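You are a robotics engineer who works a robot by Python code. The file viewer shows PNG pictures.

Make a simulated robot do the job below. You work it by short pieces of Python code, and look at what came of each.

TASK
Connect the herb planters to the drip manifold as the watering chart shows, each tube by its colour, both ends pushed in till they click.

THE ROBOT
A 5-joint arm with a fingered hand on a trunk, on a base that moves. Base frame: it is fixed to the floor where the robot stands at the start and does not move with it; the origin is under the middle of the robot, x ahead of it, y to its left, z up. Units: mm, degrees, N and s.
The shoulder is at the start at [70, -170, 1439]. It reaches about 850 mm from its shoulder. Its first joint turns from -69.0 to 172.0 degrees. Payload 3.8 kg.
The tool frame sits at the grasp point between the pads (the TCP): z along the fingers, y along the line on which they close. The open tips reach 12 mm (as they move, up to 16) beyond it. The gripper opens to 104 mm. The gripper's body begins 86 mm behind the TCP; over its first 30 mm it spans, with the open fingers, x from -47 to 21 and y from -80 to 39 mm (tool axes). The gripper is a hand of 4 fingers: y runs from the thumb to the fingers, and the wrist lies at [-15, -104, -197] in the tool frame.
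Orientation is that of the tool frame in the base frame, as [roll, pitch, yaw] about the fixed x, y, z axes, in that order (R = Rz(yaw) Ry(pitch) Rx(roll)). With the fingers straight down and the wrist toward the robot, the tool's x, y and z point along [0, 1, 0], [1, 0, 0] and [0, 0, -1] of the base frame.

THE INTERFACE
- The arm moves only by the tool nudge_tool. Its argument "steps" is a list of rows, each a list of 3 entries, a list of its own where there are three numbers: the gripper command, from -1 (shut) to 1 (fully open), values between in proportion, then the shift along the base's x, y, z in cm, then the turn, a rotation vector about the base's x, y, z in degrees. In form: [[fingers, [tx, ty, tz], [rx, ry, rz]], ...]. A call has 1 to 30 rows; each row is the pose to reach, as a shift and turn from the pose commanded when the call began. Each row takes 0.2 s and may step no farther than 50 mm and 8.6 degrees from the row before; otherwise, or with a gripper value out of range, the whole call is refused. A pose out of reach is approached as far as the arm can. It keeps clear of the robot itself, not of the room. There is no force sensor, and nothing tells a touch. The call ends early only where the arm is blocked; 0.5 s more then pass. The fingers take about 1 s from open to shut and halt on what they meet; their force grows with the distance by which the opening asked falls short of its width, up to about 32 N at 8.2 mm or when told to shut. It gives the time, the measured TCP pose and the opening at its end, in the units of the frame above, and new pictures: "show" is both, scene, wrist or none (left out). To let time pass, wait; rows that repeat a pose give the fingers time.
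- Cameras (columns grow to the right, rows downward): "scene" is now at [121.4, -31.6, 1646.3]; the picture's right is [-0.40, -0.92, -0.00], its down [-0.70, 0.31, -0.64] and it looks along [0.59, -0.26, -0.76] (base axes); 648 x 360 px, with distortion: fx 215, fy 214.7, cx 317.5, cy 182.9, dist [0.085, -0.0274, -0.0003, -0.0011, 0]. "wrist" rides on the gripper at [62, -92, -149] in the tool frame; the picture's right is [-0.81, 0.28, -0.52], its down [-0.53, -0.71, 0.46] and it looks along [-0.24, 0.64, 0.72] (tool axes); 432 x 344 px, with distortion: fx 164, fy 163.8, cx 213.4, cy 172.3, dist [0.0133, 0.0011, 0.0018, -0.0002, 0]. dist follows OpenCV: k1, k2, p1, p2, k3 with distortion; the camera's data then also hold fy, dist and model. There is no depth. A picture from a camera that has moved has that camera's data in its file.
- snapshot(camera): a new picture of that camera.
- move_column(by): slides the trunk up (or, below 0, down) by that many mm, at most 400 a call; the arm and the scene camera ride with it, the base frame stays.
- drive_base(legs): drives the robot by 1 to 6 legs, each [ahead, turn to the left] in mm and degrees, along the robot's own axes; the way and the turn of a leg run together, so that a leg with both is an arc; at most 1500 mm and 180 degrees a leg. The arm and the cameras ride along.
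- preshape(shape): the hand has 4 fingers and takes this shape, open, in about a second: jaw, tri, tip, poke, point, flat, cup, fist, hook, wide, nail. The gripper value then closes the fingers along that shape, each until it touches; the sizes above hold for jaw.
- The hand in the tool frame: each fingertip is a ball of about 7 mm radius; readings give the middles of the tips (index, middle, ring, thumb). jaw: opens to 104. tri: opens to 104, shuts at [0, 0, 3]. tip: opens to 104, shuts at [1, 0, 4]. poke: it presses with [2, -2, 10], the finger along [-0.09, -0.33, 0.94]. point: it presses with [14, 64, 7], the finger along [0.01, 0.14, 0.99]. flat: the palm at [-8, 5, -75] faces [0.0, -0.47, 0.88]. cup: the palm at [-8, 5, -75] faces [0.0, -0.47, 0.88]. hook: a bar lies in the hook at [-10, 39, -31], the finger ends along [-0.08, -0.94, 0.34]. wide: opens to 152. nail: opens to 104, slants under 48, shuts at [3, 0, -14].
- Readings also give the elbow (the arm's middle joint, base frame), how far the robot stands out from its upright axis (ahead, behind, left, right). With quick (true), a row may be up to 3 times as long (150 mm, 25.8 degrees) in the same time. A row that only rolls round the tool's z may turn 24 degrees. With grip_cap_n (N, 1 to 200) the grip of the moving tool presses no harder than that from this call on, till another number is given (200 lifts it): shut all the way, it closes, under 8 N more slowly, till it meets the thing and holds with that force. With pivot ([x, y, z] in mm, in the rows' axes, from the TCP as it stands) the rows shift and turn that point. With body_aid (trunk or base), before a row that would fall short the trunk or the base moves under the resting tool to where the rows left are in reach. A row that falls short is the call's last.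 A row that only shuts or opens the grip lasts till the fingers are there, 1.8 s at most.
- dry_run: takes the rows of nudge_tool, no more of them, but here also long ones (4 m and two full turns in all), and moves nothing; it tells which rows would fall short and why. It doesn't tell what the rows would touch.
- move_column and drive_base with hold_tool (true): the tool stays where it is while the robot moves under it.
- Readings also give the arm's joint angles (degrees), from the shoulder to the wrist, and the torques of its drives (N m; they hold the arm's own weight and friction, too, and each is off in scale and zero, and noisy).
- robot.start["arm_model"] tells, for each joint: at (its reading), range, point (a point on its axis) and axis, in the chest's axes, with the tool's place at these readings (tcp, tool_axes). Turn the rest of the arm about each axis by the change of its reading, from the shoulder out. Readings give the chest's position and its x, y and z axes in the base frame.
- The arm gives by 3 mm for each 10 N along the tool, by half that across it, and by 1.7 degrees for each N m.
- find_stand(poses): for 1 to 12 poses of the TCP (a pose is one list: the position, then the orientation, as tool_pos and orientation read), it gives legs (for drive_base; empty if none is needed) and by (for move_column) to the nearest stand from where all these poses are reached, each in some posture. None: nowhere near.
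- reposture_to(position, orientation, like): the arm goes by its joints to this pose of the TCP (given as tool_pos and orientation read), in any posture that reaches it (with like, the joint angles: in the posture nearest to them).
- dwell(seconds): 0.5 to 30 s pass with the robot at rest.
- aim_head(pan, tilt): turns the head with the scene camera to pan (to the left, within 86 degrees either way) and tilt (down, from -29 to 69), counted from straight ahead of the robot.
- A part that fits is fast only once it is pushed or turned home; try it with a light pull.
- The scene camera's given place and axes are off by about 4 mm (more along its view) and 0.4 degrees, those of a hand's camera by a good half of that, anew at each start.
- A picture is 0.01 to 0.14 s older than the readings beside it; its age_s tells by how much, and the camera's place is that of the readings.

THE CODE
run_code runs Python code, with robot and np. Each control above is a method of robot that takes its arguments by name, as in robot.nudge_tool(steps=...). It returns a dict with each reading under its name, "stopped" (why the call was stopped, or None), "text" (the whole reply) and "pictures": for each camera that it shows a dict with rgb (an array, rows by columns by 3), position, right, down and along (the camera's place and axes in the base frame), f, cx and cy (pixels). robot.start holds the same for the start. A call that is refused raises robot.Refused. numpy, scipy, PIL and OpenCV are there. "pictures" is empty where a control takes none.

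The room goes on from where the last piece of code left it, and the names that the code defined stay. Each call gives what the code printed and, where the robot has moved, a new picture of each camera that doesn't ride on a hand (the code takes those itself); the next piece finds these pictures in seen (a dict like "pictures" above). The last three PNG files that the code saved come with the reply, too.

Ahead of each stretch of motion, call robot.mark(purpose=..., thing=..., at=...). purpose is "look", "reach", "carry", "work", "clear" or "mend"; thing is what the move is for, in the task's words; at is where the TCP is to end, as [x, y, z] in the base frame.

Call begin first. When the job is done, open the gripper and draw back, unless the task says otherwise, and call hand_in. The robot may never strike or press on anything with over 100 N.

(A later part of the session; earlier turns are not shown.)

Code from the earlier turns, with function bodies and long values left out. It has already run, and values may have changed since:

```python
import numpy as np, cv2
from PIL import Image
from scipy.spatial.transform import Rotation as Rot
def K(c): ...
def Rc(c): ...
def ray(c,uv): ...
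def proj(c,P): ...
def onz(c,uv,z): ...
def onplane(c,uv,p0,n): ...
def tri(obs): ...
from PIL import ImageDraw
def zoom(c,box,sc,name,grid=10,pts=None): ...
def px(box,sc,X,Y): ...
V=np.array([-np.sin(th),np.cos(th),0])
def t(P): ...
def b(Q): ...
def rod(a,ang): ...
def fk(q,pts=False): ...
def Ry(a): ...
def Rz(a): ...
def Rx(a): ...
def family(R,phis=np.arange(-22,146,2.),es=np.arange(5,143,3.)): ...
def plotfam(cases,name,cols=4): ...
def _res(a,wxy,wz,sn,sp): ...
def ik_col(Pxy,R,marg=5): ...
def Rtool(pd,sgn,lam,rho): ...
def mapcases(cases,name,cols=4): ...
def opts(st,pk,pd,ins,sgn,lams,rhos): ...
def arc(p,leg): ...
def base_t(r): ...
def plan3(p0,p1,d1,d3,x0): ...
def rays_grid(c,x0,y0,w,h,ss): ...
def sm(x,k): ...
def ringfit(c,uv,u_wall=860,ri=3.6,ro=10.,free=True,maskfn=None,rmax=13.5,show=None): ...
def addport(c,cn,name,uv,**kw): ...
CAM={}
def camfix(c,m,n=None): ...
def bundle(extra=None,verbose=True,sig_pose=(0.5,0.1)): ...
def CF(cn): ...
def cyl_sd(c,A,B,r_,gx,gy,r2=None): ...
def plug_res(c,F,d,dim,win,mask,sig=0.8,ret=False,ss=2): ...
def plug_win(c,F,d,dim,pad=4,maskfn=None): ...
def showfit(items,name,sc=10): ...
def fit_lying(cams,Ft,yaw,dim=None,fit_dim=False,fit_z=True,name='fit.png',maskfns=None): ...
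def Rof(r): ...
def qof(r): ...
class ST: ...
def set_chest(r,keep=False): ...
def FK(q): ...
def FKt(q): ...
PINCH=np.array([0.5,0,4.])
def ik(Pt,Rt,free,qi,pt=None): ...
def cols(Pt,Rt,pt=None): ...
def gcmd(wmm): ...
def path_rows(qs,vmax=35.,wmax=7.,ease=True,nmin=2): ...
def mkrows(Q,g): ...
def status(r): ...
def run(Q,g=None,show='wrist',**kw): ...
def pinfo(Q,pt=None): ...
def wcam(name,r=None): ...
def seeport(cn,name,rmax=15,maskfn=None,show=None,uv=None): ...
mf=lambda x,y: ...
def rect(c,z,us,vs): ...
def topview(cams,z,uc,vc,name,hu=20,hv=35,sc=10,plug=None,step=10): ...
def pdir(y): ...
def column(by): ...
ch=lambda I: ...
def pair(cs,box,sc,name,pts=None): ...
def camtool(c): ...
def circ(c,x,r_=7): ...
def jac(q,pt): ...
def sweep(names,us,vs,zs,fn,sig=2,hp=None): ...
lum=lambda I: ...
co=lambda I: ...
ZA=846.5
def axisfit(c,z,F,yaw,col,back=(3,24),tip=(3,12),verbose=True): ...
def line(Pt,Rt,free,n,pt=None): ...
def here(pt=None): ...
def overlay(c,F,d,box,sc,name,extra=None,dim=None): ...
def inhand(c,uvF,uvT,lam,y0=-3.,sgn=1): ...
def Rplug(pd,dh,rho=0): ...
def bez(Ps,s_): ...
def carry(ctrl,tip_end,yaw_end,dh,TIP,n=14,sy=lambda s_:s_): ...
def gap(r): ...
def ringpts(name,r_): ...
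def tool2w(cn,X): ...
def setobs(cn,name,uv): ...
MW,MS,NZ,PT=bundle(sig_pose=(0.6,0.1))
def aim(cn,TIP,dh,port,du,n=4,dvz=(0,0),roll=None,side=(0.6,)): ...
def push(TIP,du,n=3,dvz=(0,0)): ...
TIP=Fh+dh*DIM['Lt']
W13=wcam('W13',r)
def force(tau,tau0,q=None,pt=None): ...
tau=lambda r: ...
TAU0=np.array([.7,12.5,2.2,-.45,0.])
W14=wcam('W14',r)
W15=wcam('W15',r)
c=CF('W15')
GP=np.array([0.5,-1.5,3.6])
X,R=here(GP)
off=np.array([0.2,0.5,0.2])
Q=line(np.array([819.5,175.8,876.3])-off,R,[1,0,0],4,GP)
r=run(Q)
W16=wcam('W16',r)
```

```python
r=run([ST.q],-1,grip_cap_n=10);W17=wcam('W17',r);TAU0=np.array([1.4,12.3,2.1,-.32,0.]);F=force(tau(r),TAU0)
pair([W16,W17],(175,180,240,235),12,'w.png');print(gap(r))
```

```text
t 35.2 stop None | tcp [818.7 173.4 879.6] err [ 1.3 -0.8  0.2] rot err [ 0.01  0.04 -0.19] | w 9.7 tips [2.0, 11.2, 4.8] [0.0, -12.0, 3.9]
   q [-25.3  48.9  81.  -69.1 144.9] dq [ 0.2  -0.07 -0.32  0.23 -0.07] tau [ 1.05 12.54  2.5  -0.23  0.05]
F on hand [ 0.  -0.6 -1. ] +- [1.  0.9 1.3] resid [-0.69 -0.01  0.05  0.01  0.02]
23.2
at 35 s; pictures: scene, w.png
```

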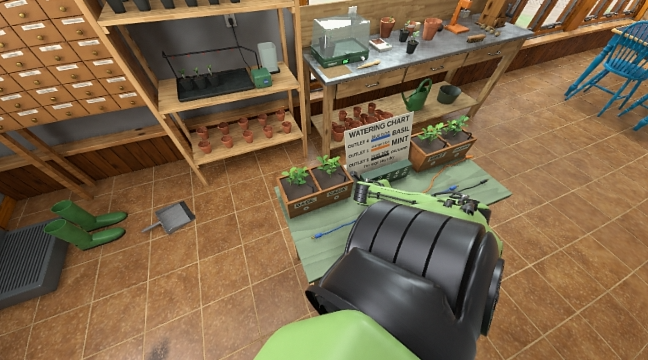

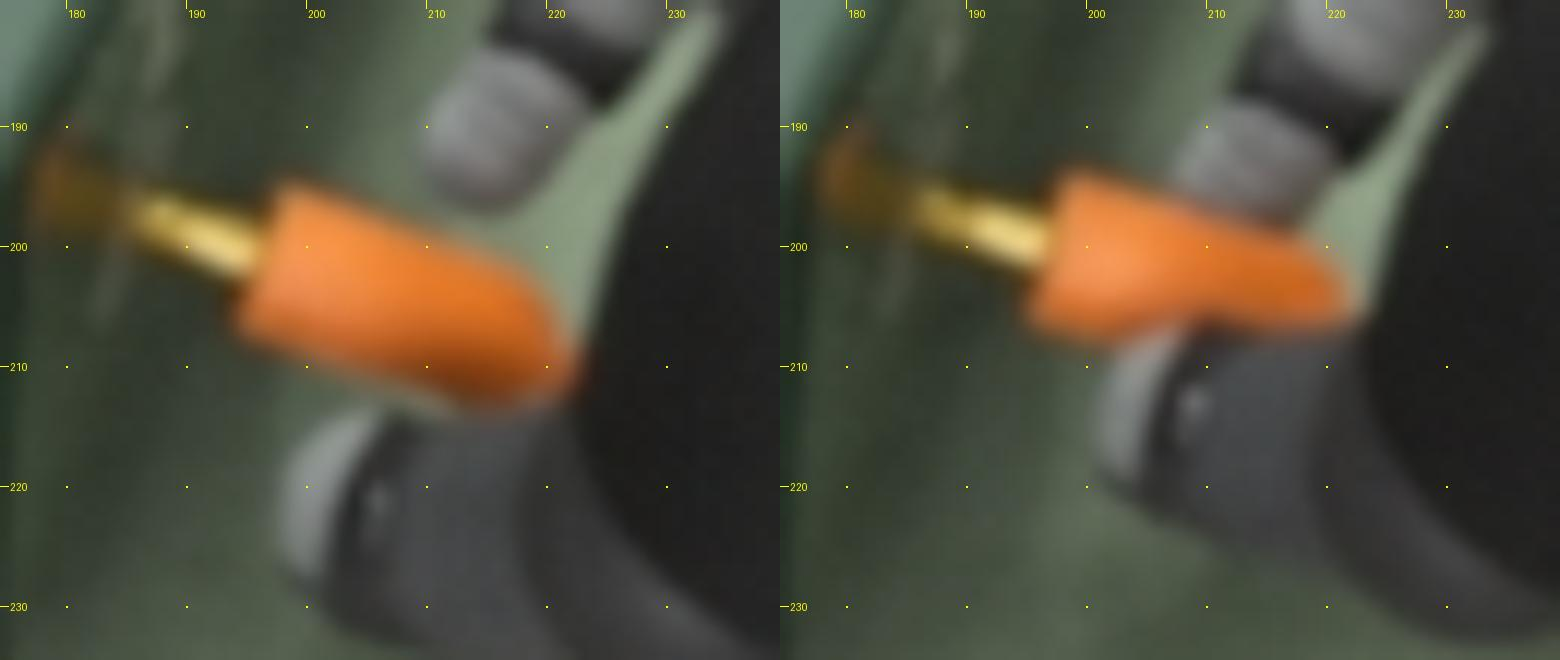

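```python
def shift(d,n=2,pt=None,free=(1,0,0)):
    X,R=here(pt);return line(X+np.array(d,float),R,free,n,pt)
robot.mark(purpose='work',thing='orange tube, left plug into outlet 1',at=b([833,175,881]).round().tolist())
r=run(shift([6,.9,1.3],3),grip_cap_n=18);W18=wcam('W18',r);F=force(tau(r),TAU0)
pair([W17,W18],(175,180,240,235),12,'w.png');print(gap(r))
```

```text
t 36.3 stop None | tcp [820.3 173.3 880.6] err [-3.1 -1.8 -0.1] rot err [-0.1   0.04 -0.37] | w 7.8 tips [2.0, 11.2, 4.8] [-2.3, -10.4, 2.8]
   q [-24.5  48.8  80.4 -69.3 144.3] dq [-0.2  -0.04 -0.22  0.16  0.26] tau [ 4.84 14.68  4.02  0.79  0.19]
F on hand [-5.2 -1.8 -1.7] +- [1.  0.9 1.3] resid [ 0.11  0.15 -0.01 -0.   -0.02]
21.6
at 36 s; pictures: scene, w.png
```

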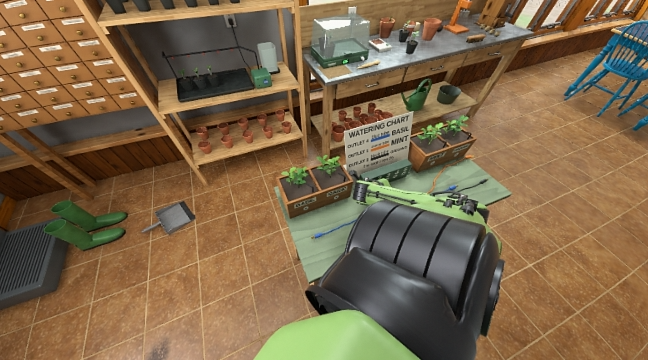

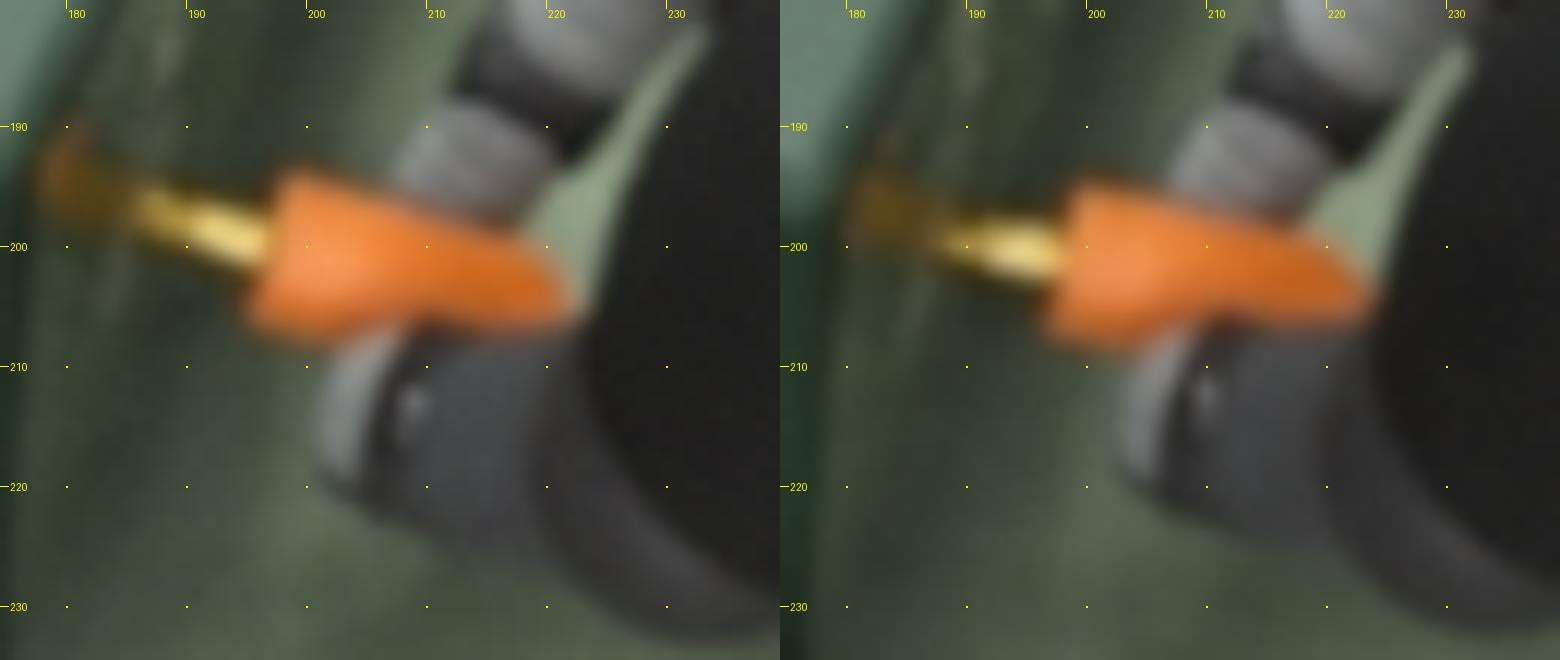

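```python
def frontpx(c,y_at,col='or',x0=190,x1=210,slope=.28):
    I=c['rgb'].astype('float32');f=(I[...,0]-I[...,1])/(I.sum(-1)+1) if col=='or' else (I[...,2]-I[...,1])/(I.sum(-1)+1)
    return f
obsF={'W12':(195.7,204.8),'W13':(197.7,205.5),'W14':(201.6,208.9),'W15':(203.2,208.7),'W16':(196.0,200.6),'W17':(196.8,200.0),'W18':(198.4,200.9)}
ims=[]
for n,uv in obsF.items():
    c=CF(n);print(n,t(onplane(c,uv,b([0,176.1,0]),V)).round(1),'ring',proj(c,b(PT['o1']))[0].round(1))
    box=(172,182,212,218);sc=11
    im=Image.fromarray(np.clip((CAM[n]['rgb'][box[1]:box[3],box[0]:box[2]].astype(float)/255)**.6*330-70,0,255).astype('uint8')).resize((40*sc,36*sc),Image.BICUBIC);dr=ImageDraw.Draw(im)
    f=lambda p:((p[0]-box[0]+.5)*sc,(p[1]-box[1]+.5)*sc)
    for pl in [ringpts('o1',12),[b([849.5,v,923]) for v in(207,150,100)]]: dr.line([f(p_) for p_ in proj(c,pl)],fill=(0,255,255))
    for p_ in (proj(c,b(PT['o1']))[0],uv): X,Y=f(p_);dr.ellipse([X-2,Y-2,X+2,Y+2],outline='red')
    dr.text((5,5),n,fill='white');ims.append(np.array(im))
ims.append(ims[0]*0)
Image.fromarray(np.vstack([np.hstack(ims[:4]),np.hstack(ims[4:])])).save('w.png')
```

```text
W12 [836.2 176.1 880.7] ring [184.8 202.1]
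W13 [838.3 176.1 880.9] ring [188.6 203.5]
W14 [837.9 176.1 875.1] ring [192.9 204. ]
W15 [836.2 176.1 877.9] ring [192.7 204.7]
W16 [838.3 176.1 878. ] ring [186.8 197. ]
W17 [837.5 176.1 879.4] ring [186.8 197. ]
W18 [836.4 176.1 881.1] ring [187.2 198.5]
at 36 s; pictures: w.png
```

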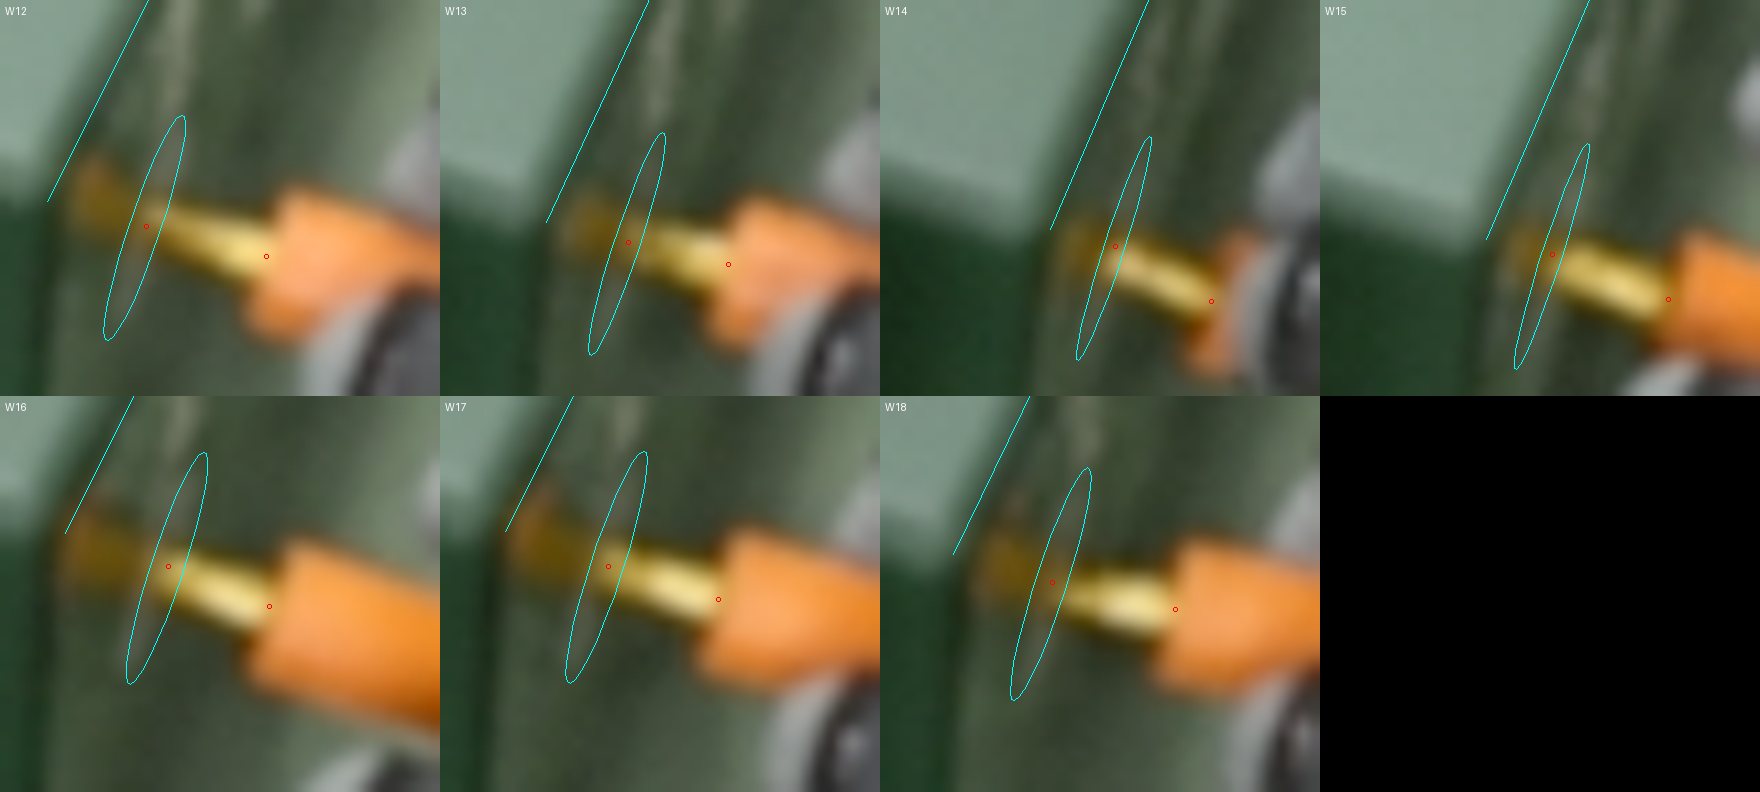

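```python
def turn(pivot_tool,rv,d,n=3):
    """turn the hand by rv (table axes, deg) about a tool point and shift that point by d; roll about u stays free"""
    X,R=here(pivot_tool);return line(X+np.array(d,float),Rot.from_rotvec(np.radians(rv)).as_matrix()@R,[1,0,0],n,pivot_tool)
X,R=here();PV=GP+R.T@[17,2,0]
Q=turn(PV,[0,0,-8],[1,0.5,0],3);q_=ST.q;ST.q=Q[-1];Q+=shift([4,0.5,0],2);ST.q=q_;pinfo(Q)
r=run(Q,grip_cap_n=24);W19=wcam('W19',r);F=force(tau(r),TAU0)
pair([W18,W19],(175,180,240,235),12,'w.png');print(gap(r))
```

```text
[826. 176. 877.] x [ 0.92 -0.04  0.39] y [-0.09 -0.99  0.11] q [-23.  48.  80. -72. 144.]
[826. 177. 877.] x [ 0.92 -0.08  0.39] y [-0.14 -0.98  0.11] q [-21.  47.  79. -74. 145.]
[826. 178. 877.] x [ 0.91 -0.12  0.39] y [-0.18 -0.98  0.11] q [-19.  46.  78. -77. 145.]
[828. 178. 877.] x [ 0.91 -0.12  0.39] y [-0.18 -0.98  0.11] q [-19.  46.  78. -76. 145.]
[830. 178. 877.] x [ 0.91 -0.13  0.39] y [-0.18 -0.98  0.11] q [-18.  46.  78. -76. 145.]
t 37.7 stop None | tcp [825.8 178.7 881.1] err [-2.3 -0.1  0.4] rot err [-0.05  0.21 -0.12] | w 6.9 tips [1.6, 11.6, 4.1] [-1.2, -10.1, 2.1]
   q [-18.4  46.3  77.8 -76.5 144.4] dq [-0.21 -0.02  0.11 -0.14 -0.13] tau [ 4.87 15.13  3.56  0.45  0.17]
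F on hand [-4.  -0.9 -3. ] +- [0.8 0.9 1.1] resid [ 0.71  0.37 -0.1  -0.01 -0.06]
21.7
at 38 s; pictures: scene, w.png
```

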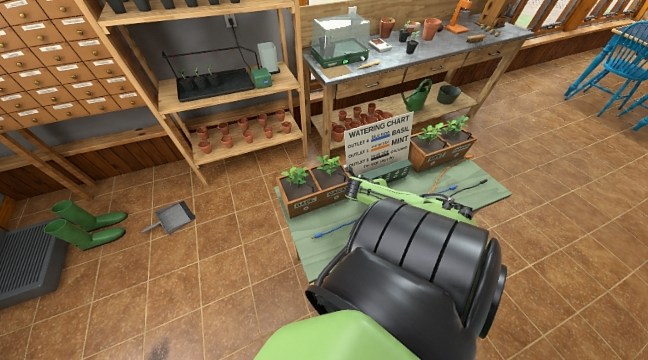

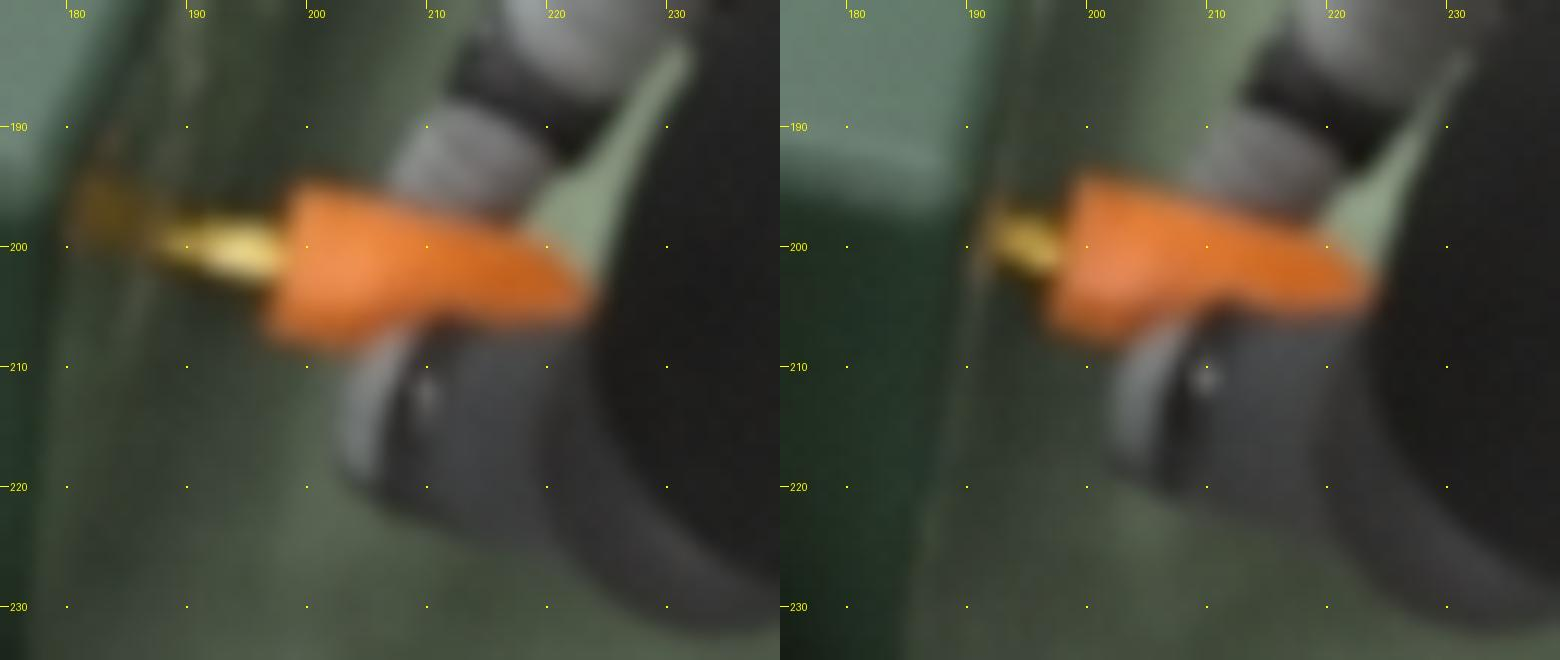

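```python
r=run(shift([9,0,-1.3],4));W20=wcam('W20',r);F=force(tau(r),TAU0)
pair([W19,W20],(175,180,240,235),12,'w.png');print(gap(r))
```

```text
t 38.9 stop None | tcp [829.2 179.1 879. ] err [-8.   0.4 -0.4] rot err [-0.21  0.48 -0.44] | w 6.8 tips [0.9, 11.5, 3.8] [-3.2, -9.0, 2.6]
   q [-16.8  45.9  76.  -76.2 143.5] dq [-0.63 -0.08  0.42 -0.75  0.36] tau [ 8.85 15.91  5.63  2.07  0.27]
F on hand [-10.9  -2.8  -1.7] +- [0.8 0.9 1.1] resid [ 1.14  0.06 -0.19 -0.02 -0.04]
20.5
at 39 s; pictures: scene, w.png
```

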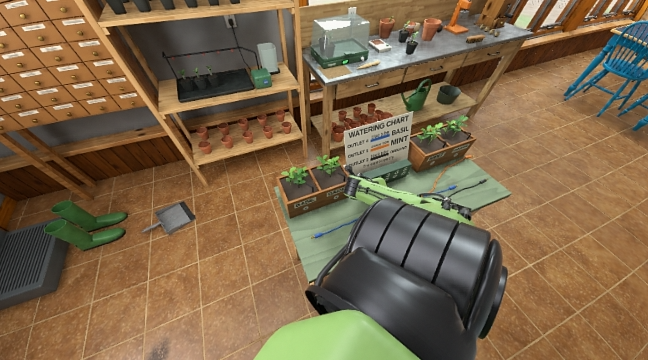

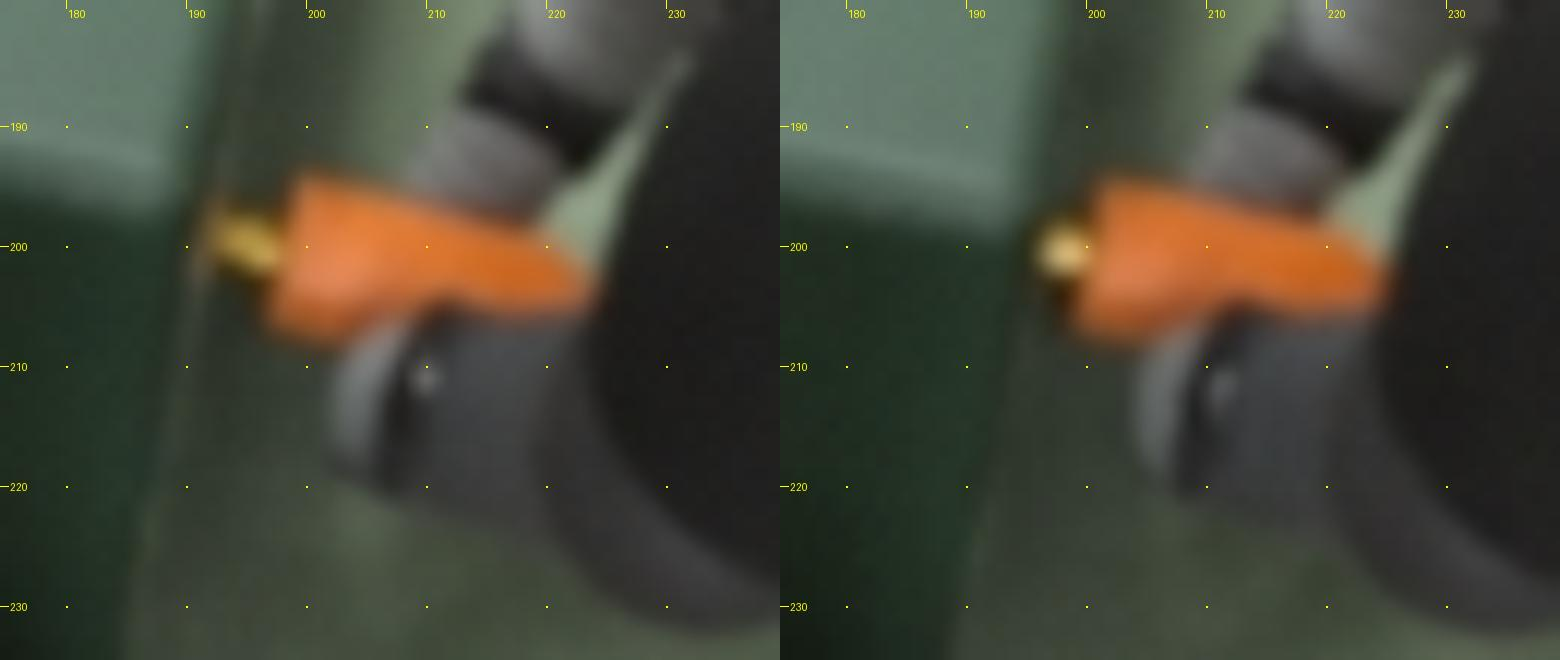

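```python
r=run(shift([6,0.7,-0.3],3),grip_cap_n=32);W21=wcam('W21',r);F=force(tau(r),TAU0)
pair([W20,W21],(175,180,240,235),12,'w.png');print(gap(r))
```

```text
t 39.9 stop None | tcp [835.9 179.6 878.3] err [-7.3  0.1 -0.8] rot err [-0.3   0.35 -0.36] | w 7.1 tips [-0.2, 12.5, 3.4] [-2.1, -6.5, 0.9]
   q [-15.5  45.7  74.9 -75.7 142.5] dq [-0.66 -0.06  0.55 -0.69  0.26] tau [ 8.17 18.75  5.2   1.83  0.39]
F on hand [-11.8  -0.2  -3.3] +- [0.8 0.9 1.1] resid [ 0.35  0.99 -0.05 -0.01 -0.11]
19.0
at 40 s; pictures: scene, w.png
```

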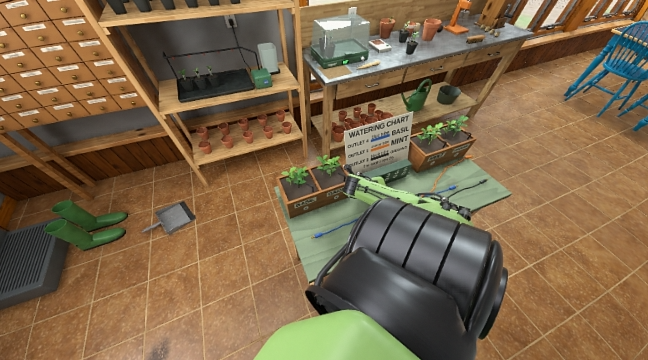

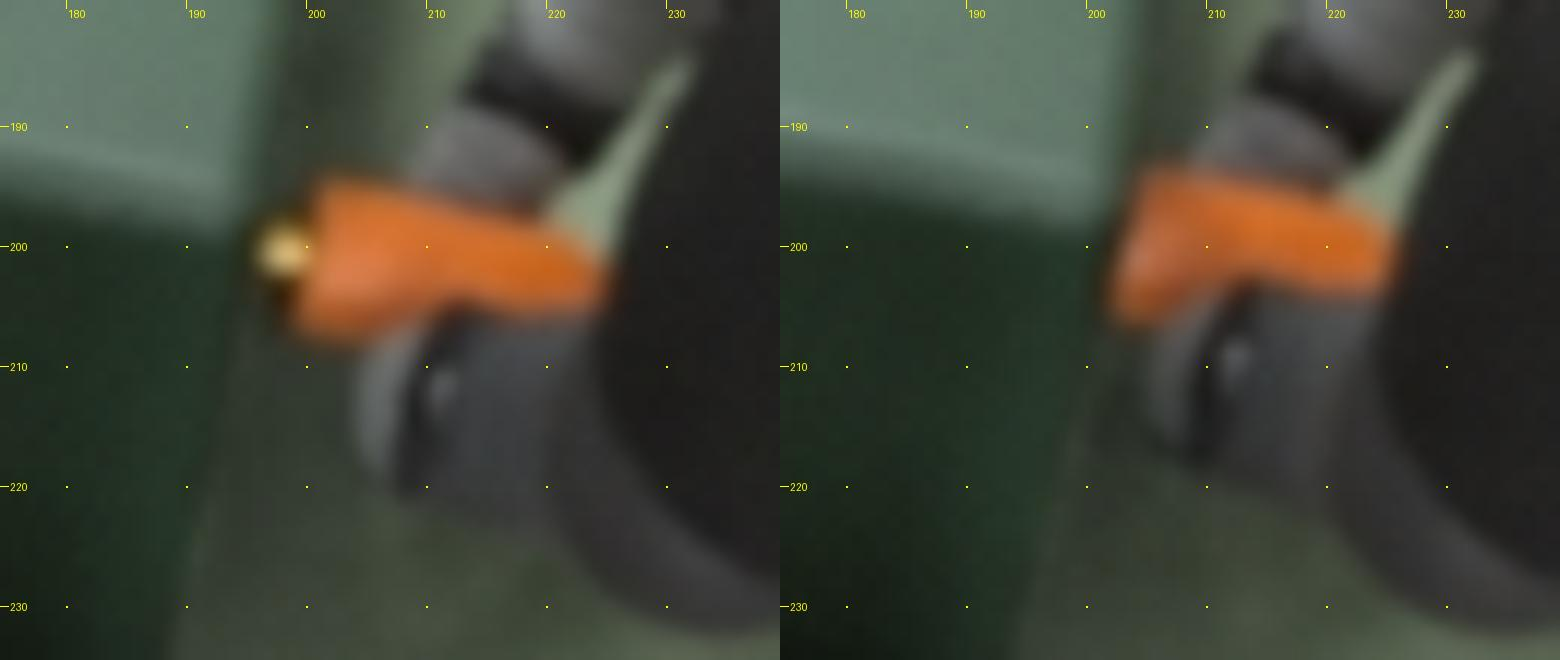

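```python
r=run(shift([-14,0,0],4));W22=wcam('W22',r);F=force(tau(r),np.array([.7,12.5,2.1,-.32,0.]))
pair([W21,W22],(175,180,240,235),12,'w.png');print(gap(r))
```

```text
t 41.0 stop None | tcp [831.9 180.6 879.1] err [2.8 1.1 0. ] rot err [ 0.05 -0.04  0.43] | w 7.1 tips [-0.2, 12.5, 3.4] [1.1, -7.2, 1.4]
   q [-17.8  46.2  77.2 -75.8 144.1] dq [ 0.03  0.09 -0.03  0.23 -0.21] tau [ 0.43 12.09  2.2  -0.92  0.04]
F on hand [ 3.9 -1.3 -3.9] +- [0.8 0.9 1.1] resid [ 0.43 -0.38 -0.08 -0.    0.03]
19.7
at 41 s; pictures: scene, w.png
```

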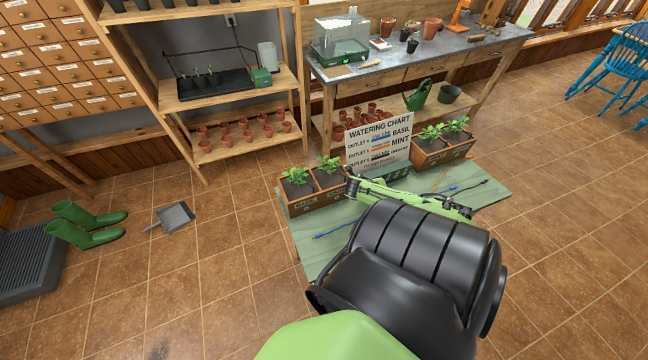

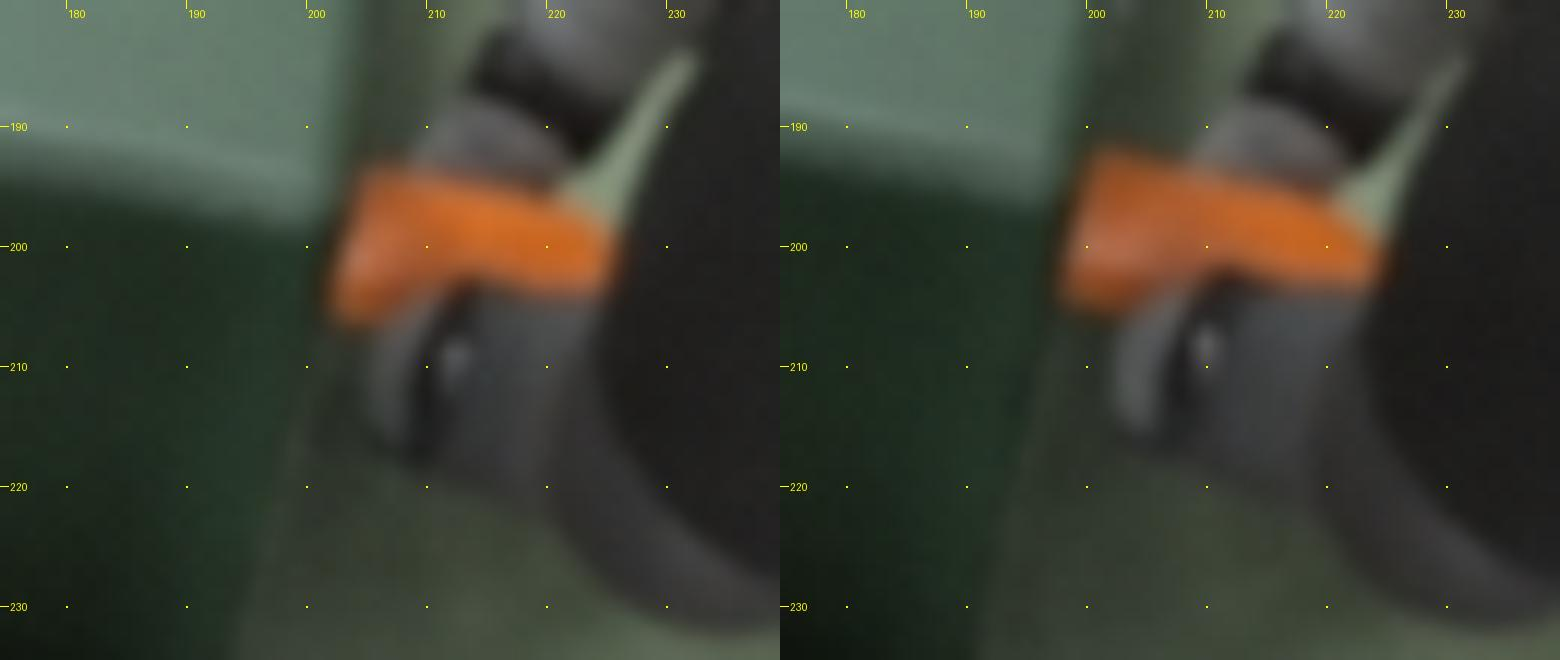

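```python
print('blue')
for lam in(25,32,38,45):
    print('lam',lam,'pick',cols([736,463,849],Rtool(pdir(88),1,lam,7)))
    for rho in(5,10,15,20,25,30): print('    ',rho,cols([825,471,879],Rtool([1,0,0],1,lam,rho)))
print('black')
for lam in(25,32,38):
    print('lam',lam,'pick',cols([651,313,849],Rtool(pdir(92),1,lam,7)))
    for rho in(-20,-15,-10,-5,0): print('    ',rho,cols([825,88,879],Rtool([1,0,0],1,lam,rho)))
```

```text
blue
lam 25 pick [(np.float64(1309.1), array([-52.9,  72. , 120. , -28.4, 113.3]))]
     5 []
     10 []
     15 [(np.float64(1286.5), array([  -6.2,   31.2,  122.6, -111.3,  135.2]))]
     20 [(np.float64(1372.1), array([-11. ,  27.7, 110.3, -92.4, 138.3]))]
     25 [(np.float64(1460.0), array([-11.1,  23.5,  93.4, -72.9, 138.6]))]
     30 [(np.float64(1569.1), array([ -3.7,  18.4,  63.1, -46.9, 136.2]))]
lam 32 pick [(np.float64(1322.6), array([-51.1,  65.5, 113.8, -17.7, 111.2]))]
     5 []
     10 []
     15 []
     20 [(np.float64(1296.3), array([ -12.1,   32.5,  123.8, -101.5,  144.7]))]
     25 [(np.float64(1367.0), array([-15.6,  29.3, 112.9, -85. , 147.1]))]
     30 [(np.float64(1444.3), array([-15.5,  25.1,  97.8, -67.2, 147.1]))]
lam 38 pick [(np.float64(1329.5), array([-49.8,  61.5, 108.8,  -8.8, 111. ]))]
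     5 []
     10 []
     15 []
     20 [(np.float64(1233.2), array([ -10.6,   36.5,  133.4, -109.7,  149.1]))]
     25 [(np.float64(1295.1), array([-16.6,  34.3, 125.4, -94.3, 153.6]))]
     30 [(np.float64(1354.7), array([-19.4,  31.4, 115.8, -79.5, 155.7]))]
lam 45 pick [(np.float64(1332.5), array([-48.3,  57.8, 103.4,   1.1, 111.9]))]
     5 []
     10 []
     15 []
     20 []
     25 [(np.float64(1217.7), array([ -14.5,   39.6,  136.8, -105.1,  159.5]))]
     30 [(np.float64(1266.8), array([-19.9,  38.2, 130.4, -91.8, 164.3]))]
black
lam 25 pick [(np.float64(1427.6), array([-55.6,  52.2,  85.1,   9.9,  90.3]))]
     -20 [(np.float64(1339.5), array([-39.6,  63.9,  84.7, -71.7, 155. ]))]
     -15 [(np.float64(1370.7), array([-35.7,  59.8,  79.1, -64.4, 152.3]))]
     -10 [(np.float64(1406.2), array([-30.6,  55.2,  71.3, -56. , 148.7]))]
     -5 [(np.float64(1447.7), array([-23.5,  50. ,  59.9, -45.9, 143.6]))]
     0 [(np.float64(1496.9), array([-11.7,  44.3,  40. , -31.4, 135.7]))]
lam 32 pick [(np.float64(1417.4), array([-55.3,  52.4,  80.6,  19.8,  94.7]))]
     -20 []
     -15 []
     -10 [(np.float64(1357.4), array([-45.4,  65.5,  82.7, -58. , 168.5]))]
     -5 [(np.float64(1388.5), array([-39.8,  60.3,  75.9, -50. , 163.9]))]
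     0 [(np.float64(1429.5), array([-31.6,  53.8,  65.2, -40.2, 157.1]))]
lam 38 pick [(np.float64(1406.9), array([-54.6,  52.2,  76.8,  28. ,  98.3]))]
     -20 []
     -15 []
     -10 []
     -5 []
     0 []
at 41 s; pictures: none, as the robot has not moved
```

```python
ST.off=np.array([0.7,0.4,0.3])
robot.mark(purpose='clear',thing='orange tube, left plug in outlet 1',at=b([800,185,930]).round().tolist())
r=run(shift([2,0,0],1),gcmd(28),show='none')
def pickpose(F,yaw,sgn,lam,rho,back=17,zc=849.):
    pd=pdir(yaw);Pg=np.array([F[0],F[1],zc])-back*pd;Rp=Rtool(pd,sgn,lam,rho)
    cs=cols(Pg-ST.off,Rp,GP);cs=sorted(cs,key=lambda x:np.abs(x[1]-ST.q)[1]);zc_,qi=cs[0];h=ST.C[2]-zc_
    qh,e,ro=ik(Pg-ST.off+[0,0,h],Rp,pd,qi,GP);print('hover h',round(h,1),qh.round(1),round(e,3),round(ro,2));return qh,h
GP=np.array([0.5,-1.,3.6])
qh,h=pickpose((736.6,478.2),88,1,35,7)
q1=shift([-6,0,25],1)[0];q_=ST.q;ST.q=q1;q2=shift([-35,15,30],1)[0];ST.q=q_
qm=(q2+qh)/2+np.array([-6,0,8,0,0])
Q=path_rows([q1,q2,qm,qh]);pinfo(Q);print(len(Q))
```

```text
t 41.7 stop None | tcp [831.3 181.3 879.5] err [0.2 1.8 0.4] rot err [-0.07  0.17  0.1 ] | w 11.7 tips [0.9, 16.3, 4.8] [-0.1, -9.9, 1.5]
   q [-17.3  46.   76.7 -75.8 143.8] dq [ 0.1  -0.06 -0.13  0.09 -0.21] tau [ 2.14 12.42  2.56 -0.42  0.07]
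hover h 91.4 [-50.4  63.2 110.8 -12.7 110.8] 0.0 -0.03
[832. 178. 887.] x [ 0.91 -0.12  0.39] y [-0.18 -0.97  0.13] q [-19.  47.  80. -78. 145.]
[820. 181. 909.] x [ 0.91 -0.11  0.4 ] y [-0.19 -0.97  0.17] q [-22.  49.  86. -84. 147.]
[795. 192. 929.] x [ 0.91 -0.1   0.4 ] y [-0.19 -0.96  0.21] q [-28.  51.  95. -91. 151.]
[786. 209. 931.] x [ 0.93 -0.    0.37] y [-0.08 -0.98  0.19] q [-32.  52. 100. -89. 150.]
[785. 227. 927.] x [0.93 0.09 0.35] y [ 0.03 -0.99  0.15] q [-35.  53. 103. -85. 148.]
[784. 247. 922.] x [0.92 0.17 0.34] y [ 0.14 -0.98  0.11] q [-37.  54. 105. -80. 146.]
[783. 267. 918.] x [0.91 0.26 0.33] y [ 0.25 -0.97  0.06] q [-39.  54. 107. -76. 143.]
[780. 287. 915.] x [0.88 0.34 0.33] y [ 0.36 -0.93  0.02] q [-41.  55. 109. -71. 141.]
[777. 308. 912.] x [0.84 0.43 0.33] y [ 0.46 -0.89 -0.03] q [-42.  56. 110. -65. 138.]
[774. 328. 911.] x [0.79 0.5  0.34] y [ 0.55 -0.83 -0.07] q [-44.  56. 111. -60. 135.]
[770. 347. 910.] x [0.74 0.58 0.35] y [ 0.64 -0.76 -0.1 ] q [-45.  57. 111. -55. 133.]
[767. 363. 910.] x [0.67 0.65 0.37] y [ 0.72 -0.68 -0.13] q [-46.  58. 111. -49. 130.]
[762. 380. 911.] x [0.59 0.71 0.39] y [ 0.8  -0.59 -0.15] q [-47.  59. 111. -43. 126.]
[757. 396. 913.] x [0.5  0.75 0.42] y [ 0.86 -0.49 -0.16] q [-48.  60. 111. -37. 123.]
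[752. 412. 917.] x [0.41 0.79 0.45] y [ 0.91 -0.38 -0.17] q [-49.  60. 111. -31. 120.]
[746. 428. 922.] x [0.31 0.81 0.49] y [ 0.95 -0.27 -0.16] q [-50.  61. 111. -25. 117.]
[741. 444. 930.] x [0.21 0.82 0.53] y [ 0.98 -0.16 -0.15] q [-50.  62. 111. -19. 114.]
[738. 456. 936.] x [0.14 0.82 0.56] y [ 0.99 -0.07 -0.13] q [-50.  63. 111. -15. 112.]
[736. 461. 940.] x [0.1  0.82 0.57] y [ 0.99 -0.03 -0.12] q [-50.  63. 111. -13. 111.]
19
at 42 s; pictures: scene
```

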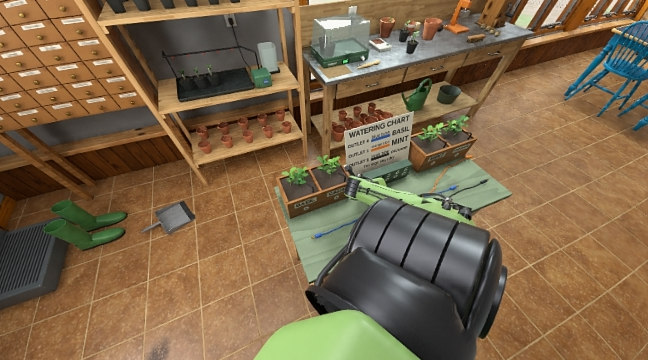

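```python
W23=wcam('W23');zoom(W23,(175,170,245,240),10,'w0.png')
I=W23['rgb'].astype(int);print(I[212:216,205:215].mean((0,1)))
robot.mark(purpose='reach',thing='blue tube, left plug',at=b([736,461,853]).round().tolist())
r=run(Q,np.r_[[gcmd(28)]*4,np.linspace(gcmd(28),gcmd(25),len(Q)-4)]);W24=wcam('W24',r)
Image.fromarray(W24['rgb']).resize((1296,1032),Image.BICUBIC).save('w.png')
S24=robot.snapshot(camera='scene')['pictures']['scene'];zoom(S24,(280,140,510,270),7,'a.png')
```

```text
[62.825 65.05  62.525]
t 46.1 stop None | tcp [735.6 458.7 942.2] err [-0.9  0.4 -0.4] rot err [-0.19  0.12  0.02] | w 24.4 tips [0.9, 18.5, 3.5] [-0.6, -20.0, 3.2]
   q [-50.5  63.1 111.  -13.  110.7] dq [-0.11 -0.14  0.2  -0.3  -0.13] tau [ 0.49  7.8   3.05  0.4  -0.08]
at 46 s; pictures: scene, w0.png, w.png, a.png
```

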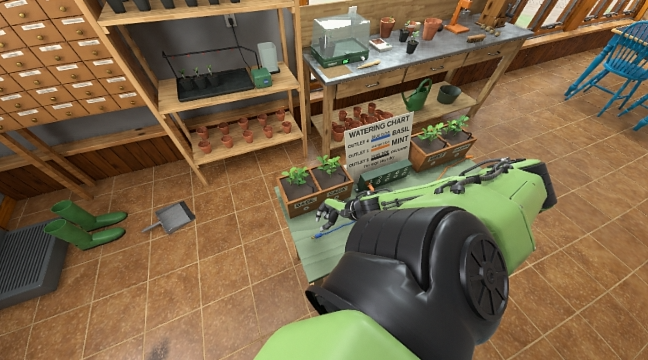

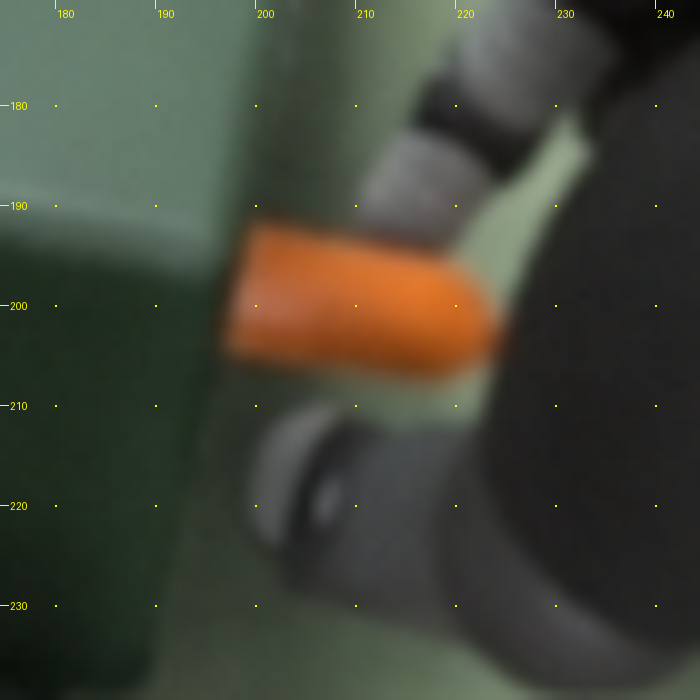

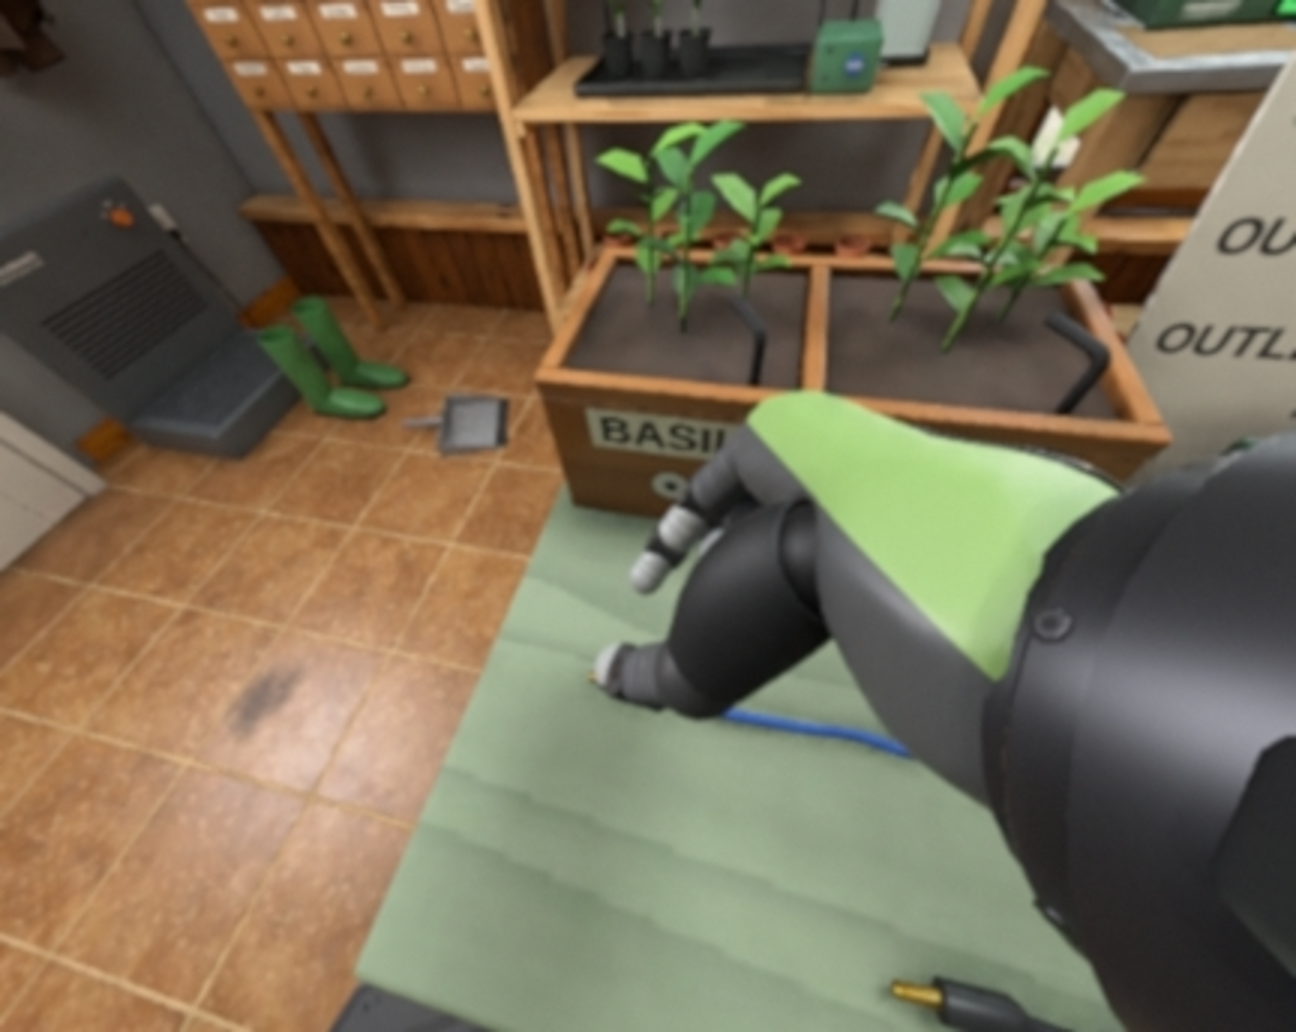

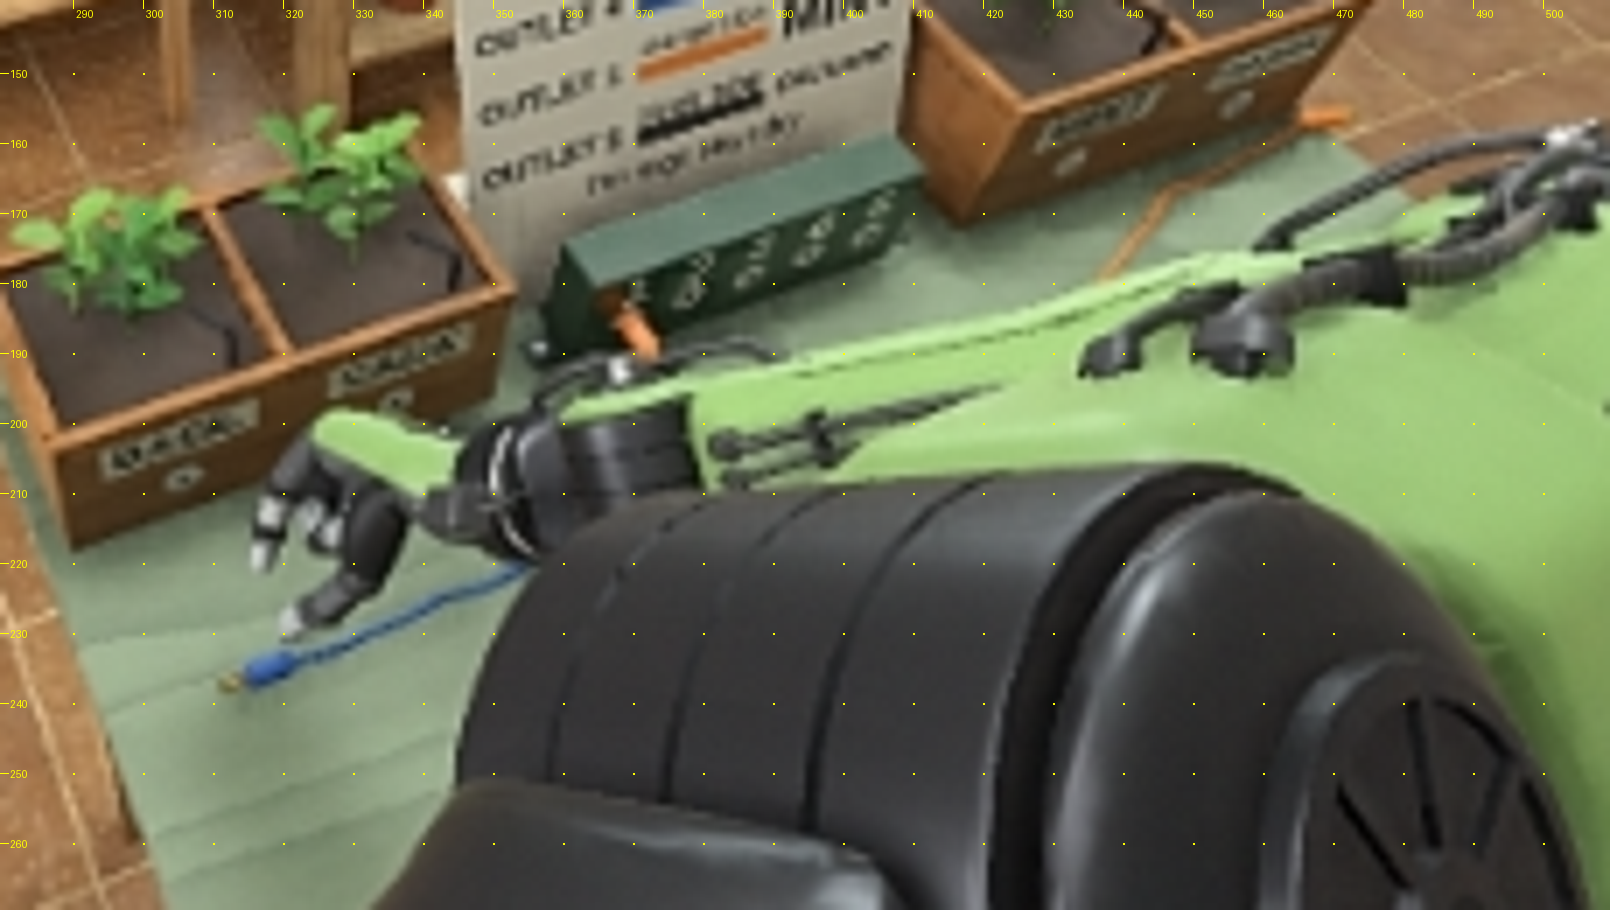

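```python
CAM['S24']=S24;cs_=camfix(S24,MS)
print('orange R',t(onz(cs_,(465.3,156.6),ZA)).round(),t(onz(cs_,(472,156),ZA)).round(),'blue',proj(cs_,[b([736.6,478.2,ZA]),b([737,493,ZA])]).round(1),proj(CF('W24'),b([737,493,ZA])))
TF=tau(r)
r=column(-(h-4.5));W25=wcam('W25');F=force(tau(r),TF,pt=GP)
zoom(W25,(170,165,240,235),11,'w.png')
Fb,yb=axisfit(CF('W25'),ZA,(736.6,478.2),88,'bl',back=(3,14))
topview([CF('W25')],ZA,736,466,'a.png',plug=(*Fb,yb))
print(t(tool2w('W25',GP)[0]),t(np.array(r['tool_pos'])+Rof(r)@GP))
```

```text
orange R [ 837. -362.  846.] [ 827. -393.  846.] blue [[314.7 236.2]
 [311.1 237.5]] [[196.67376125 223.97386837]]
t 47.7 stop None | tcp [734.  459.6 854.8] err [-2.6  1.3 -0.9] rot err [ 0.1  -0.   -0.34] | w 24.4 tips [0.9, 18.5, 3.5] [-0.6, -20.0, 3.2]
   q [-50.5  63.  111.  -13.  110.7] dq [-0.11 -0.24  0.2  -0.3  -0.13] tau [-0.4   7.81  2.82  0.44 -0.09]
   chest [499.4, 459.4, 1331.1] [ 499.7  458.4 1331.7]
F on hand [ 2.6  2.8 -3.7] +- [2.  3.3 4.8] resid [-0.01 -0.05 -0.27  0.02  0.  ]
F [735.9 479. ] yaw 89.9 body-only yaw 89.1 widths 14.4 6.0 offs -0.04 0.01
[734.02537936 462.6728224  851.34822079] [732.76792561 462.14572106 852.28306383]
at 48 s; pictures: scene, w.png, a.png
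```

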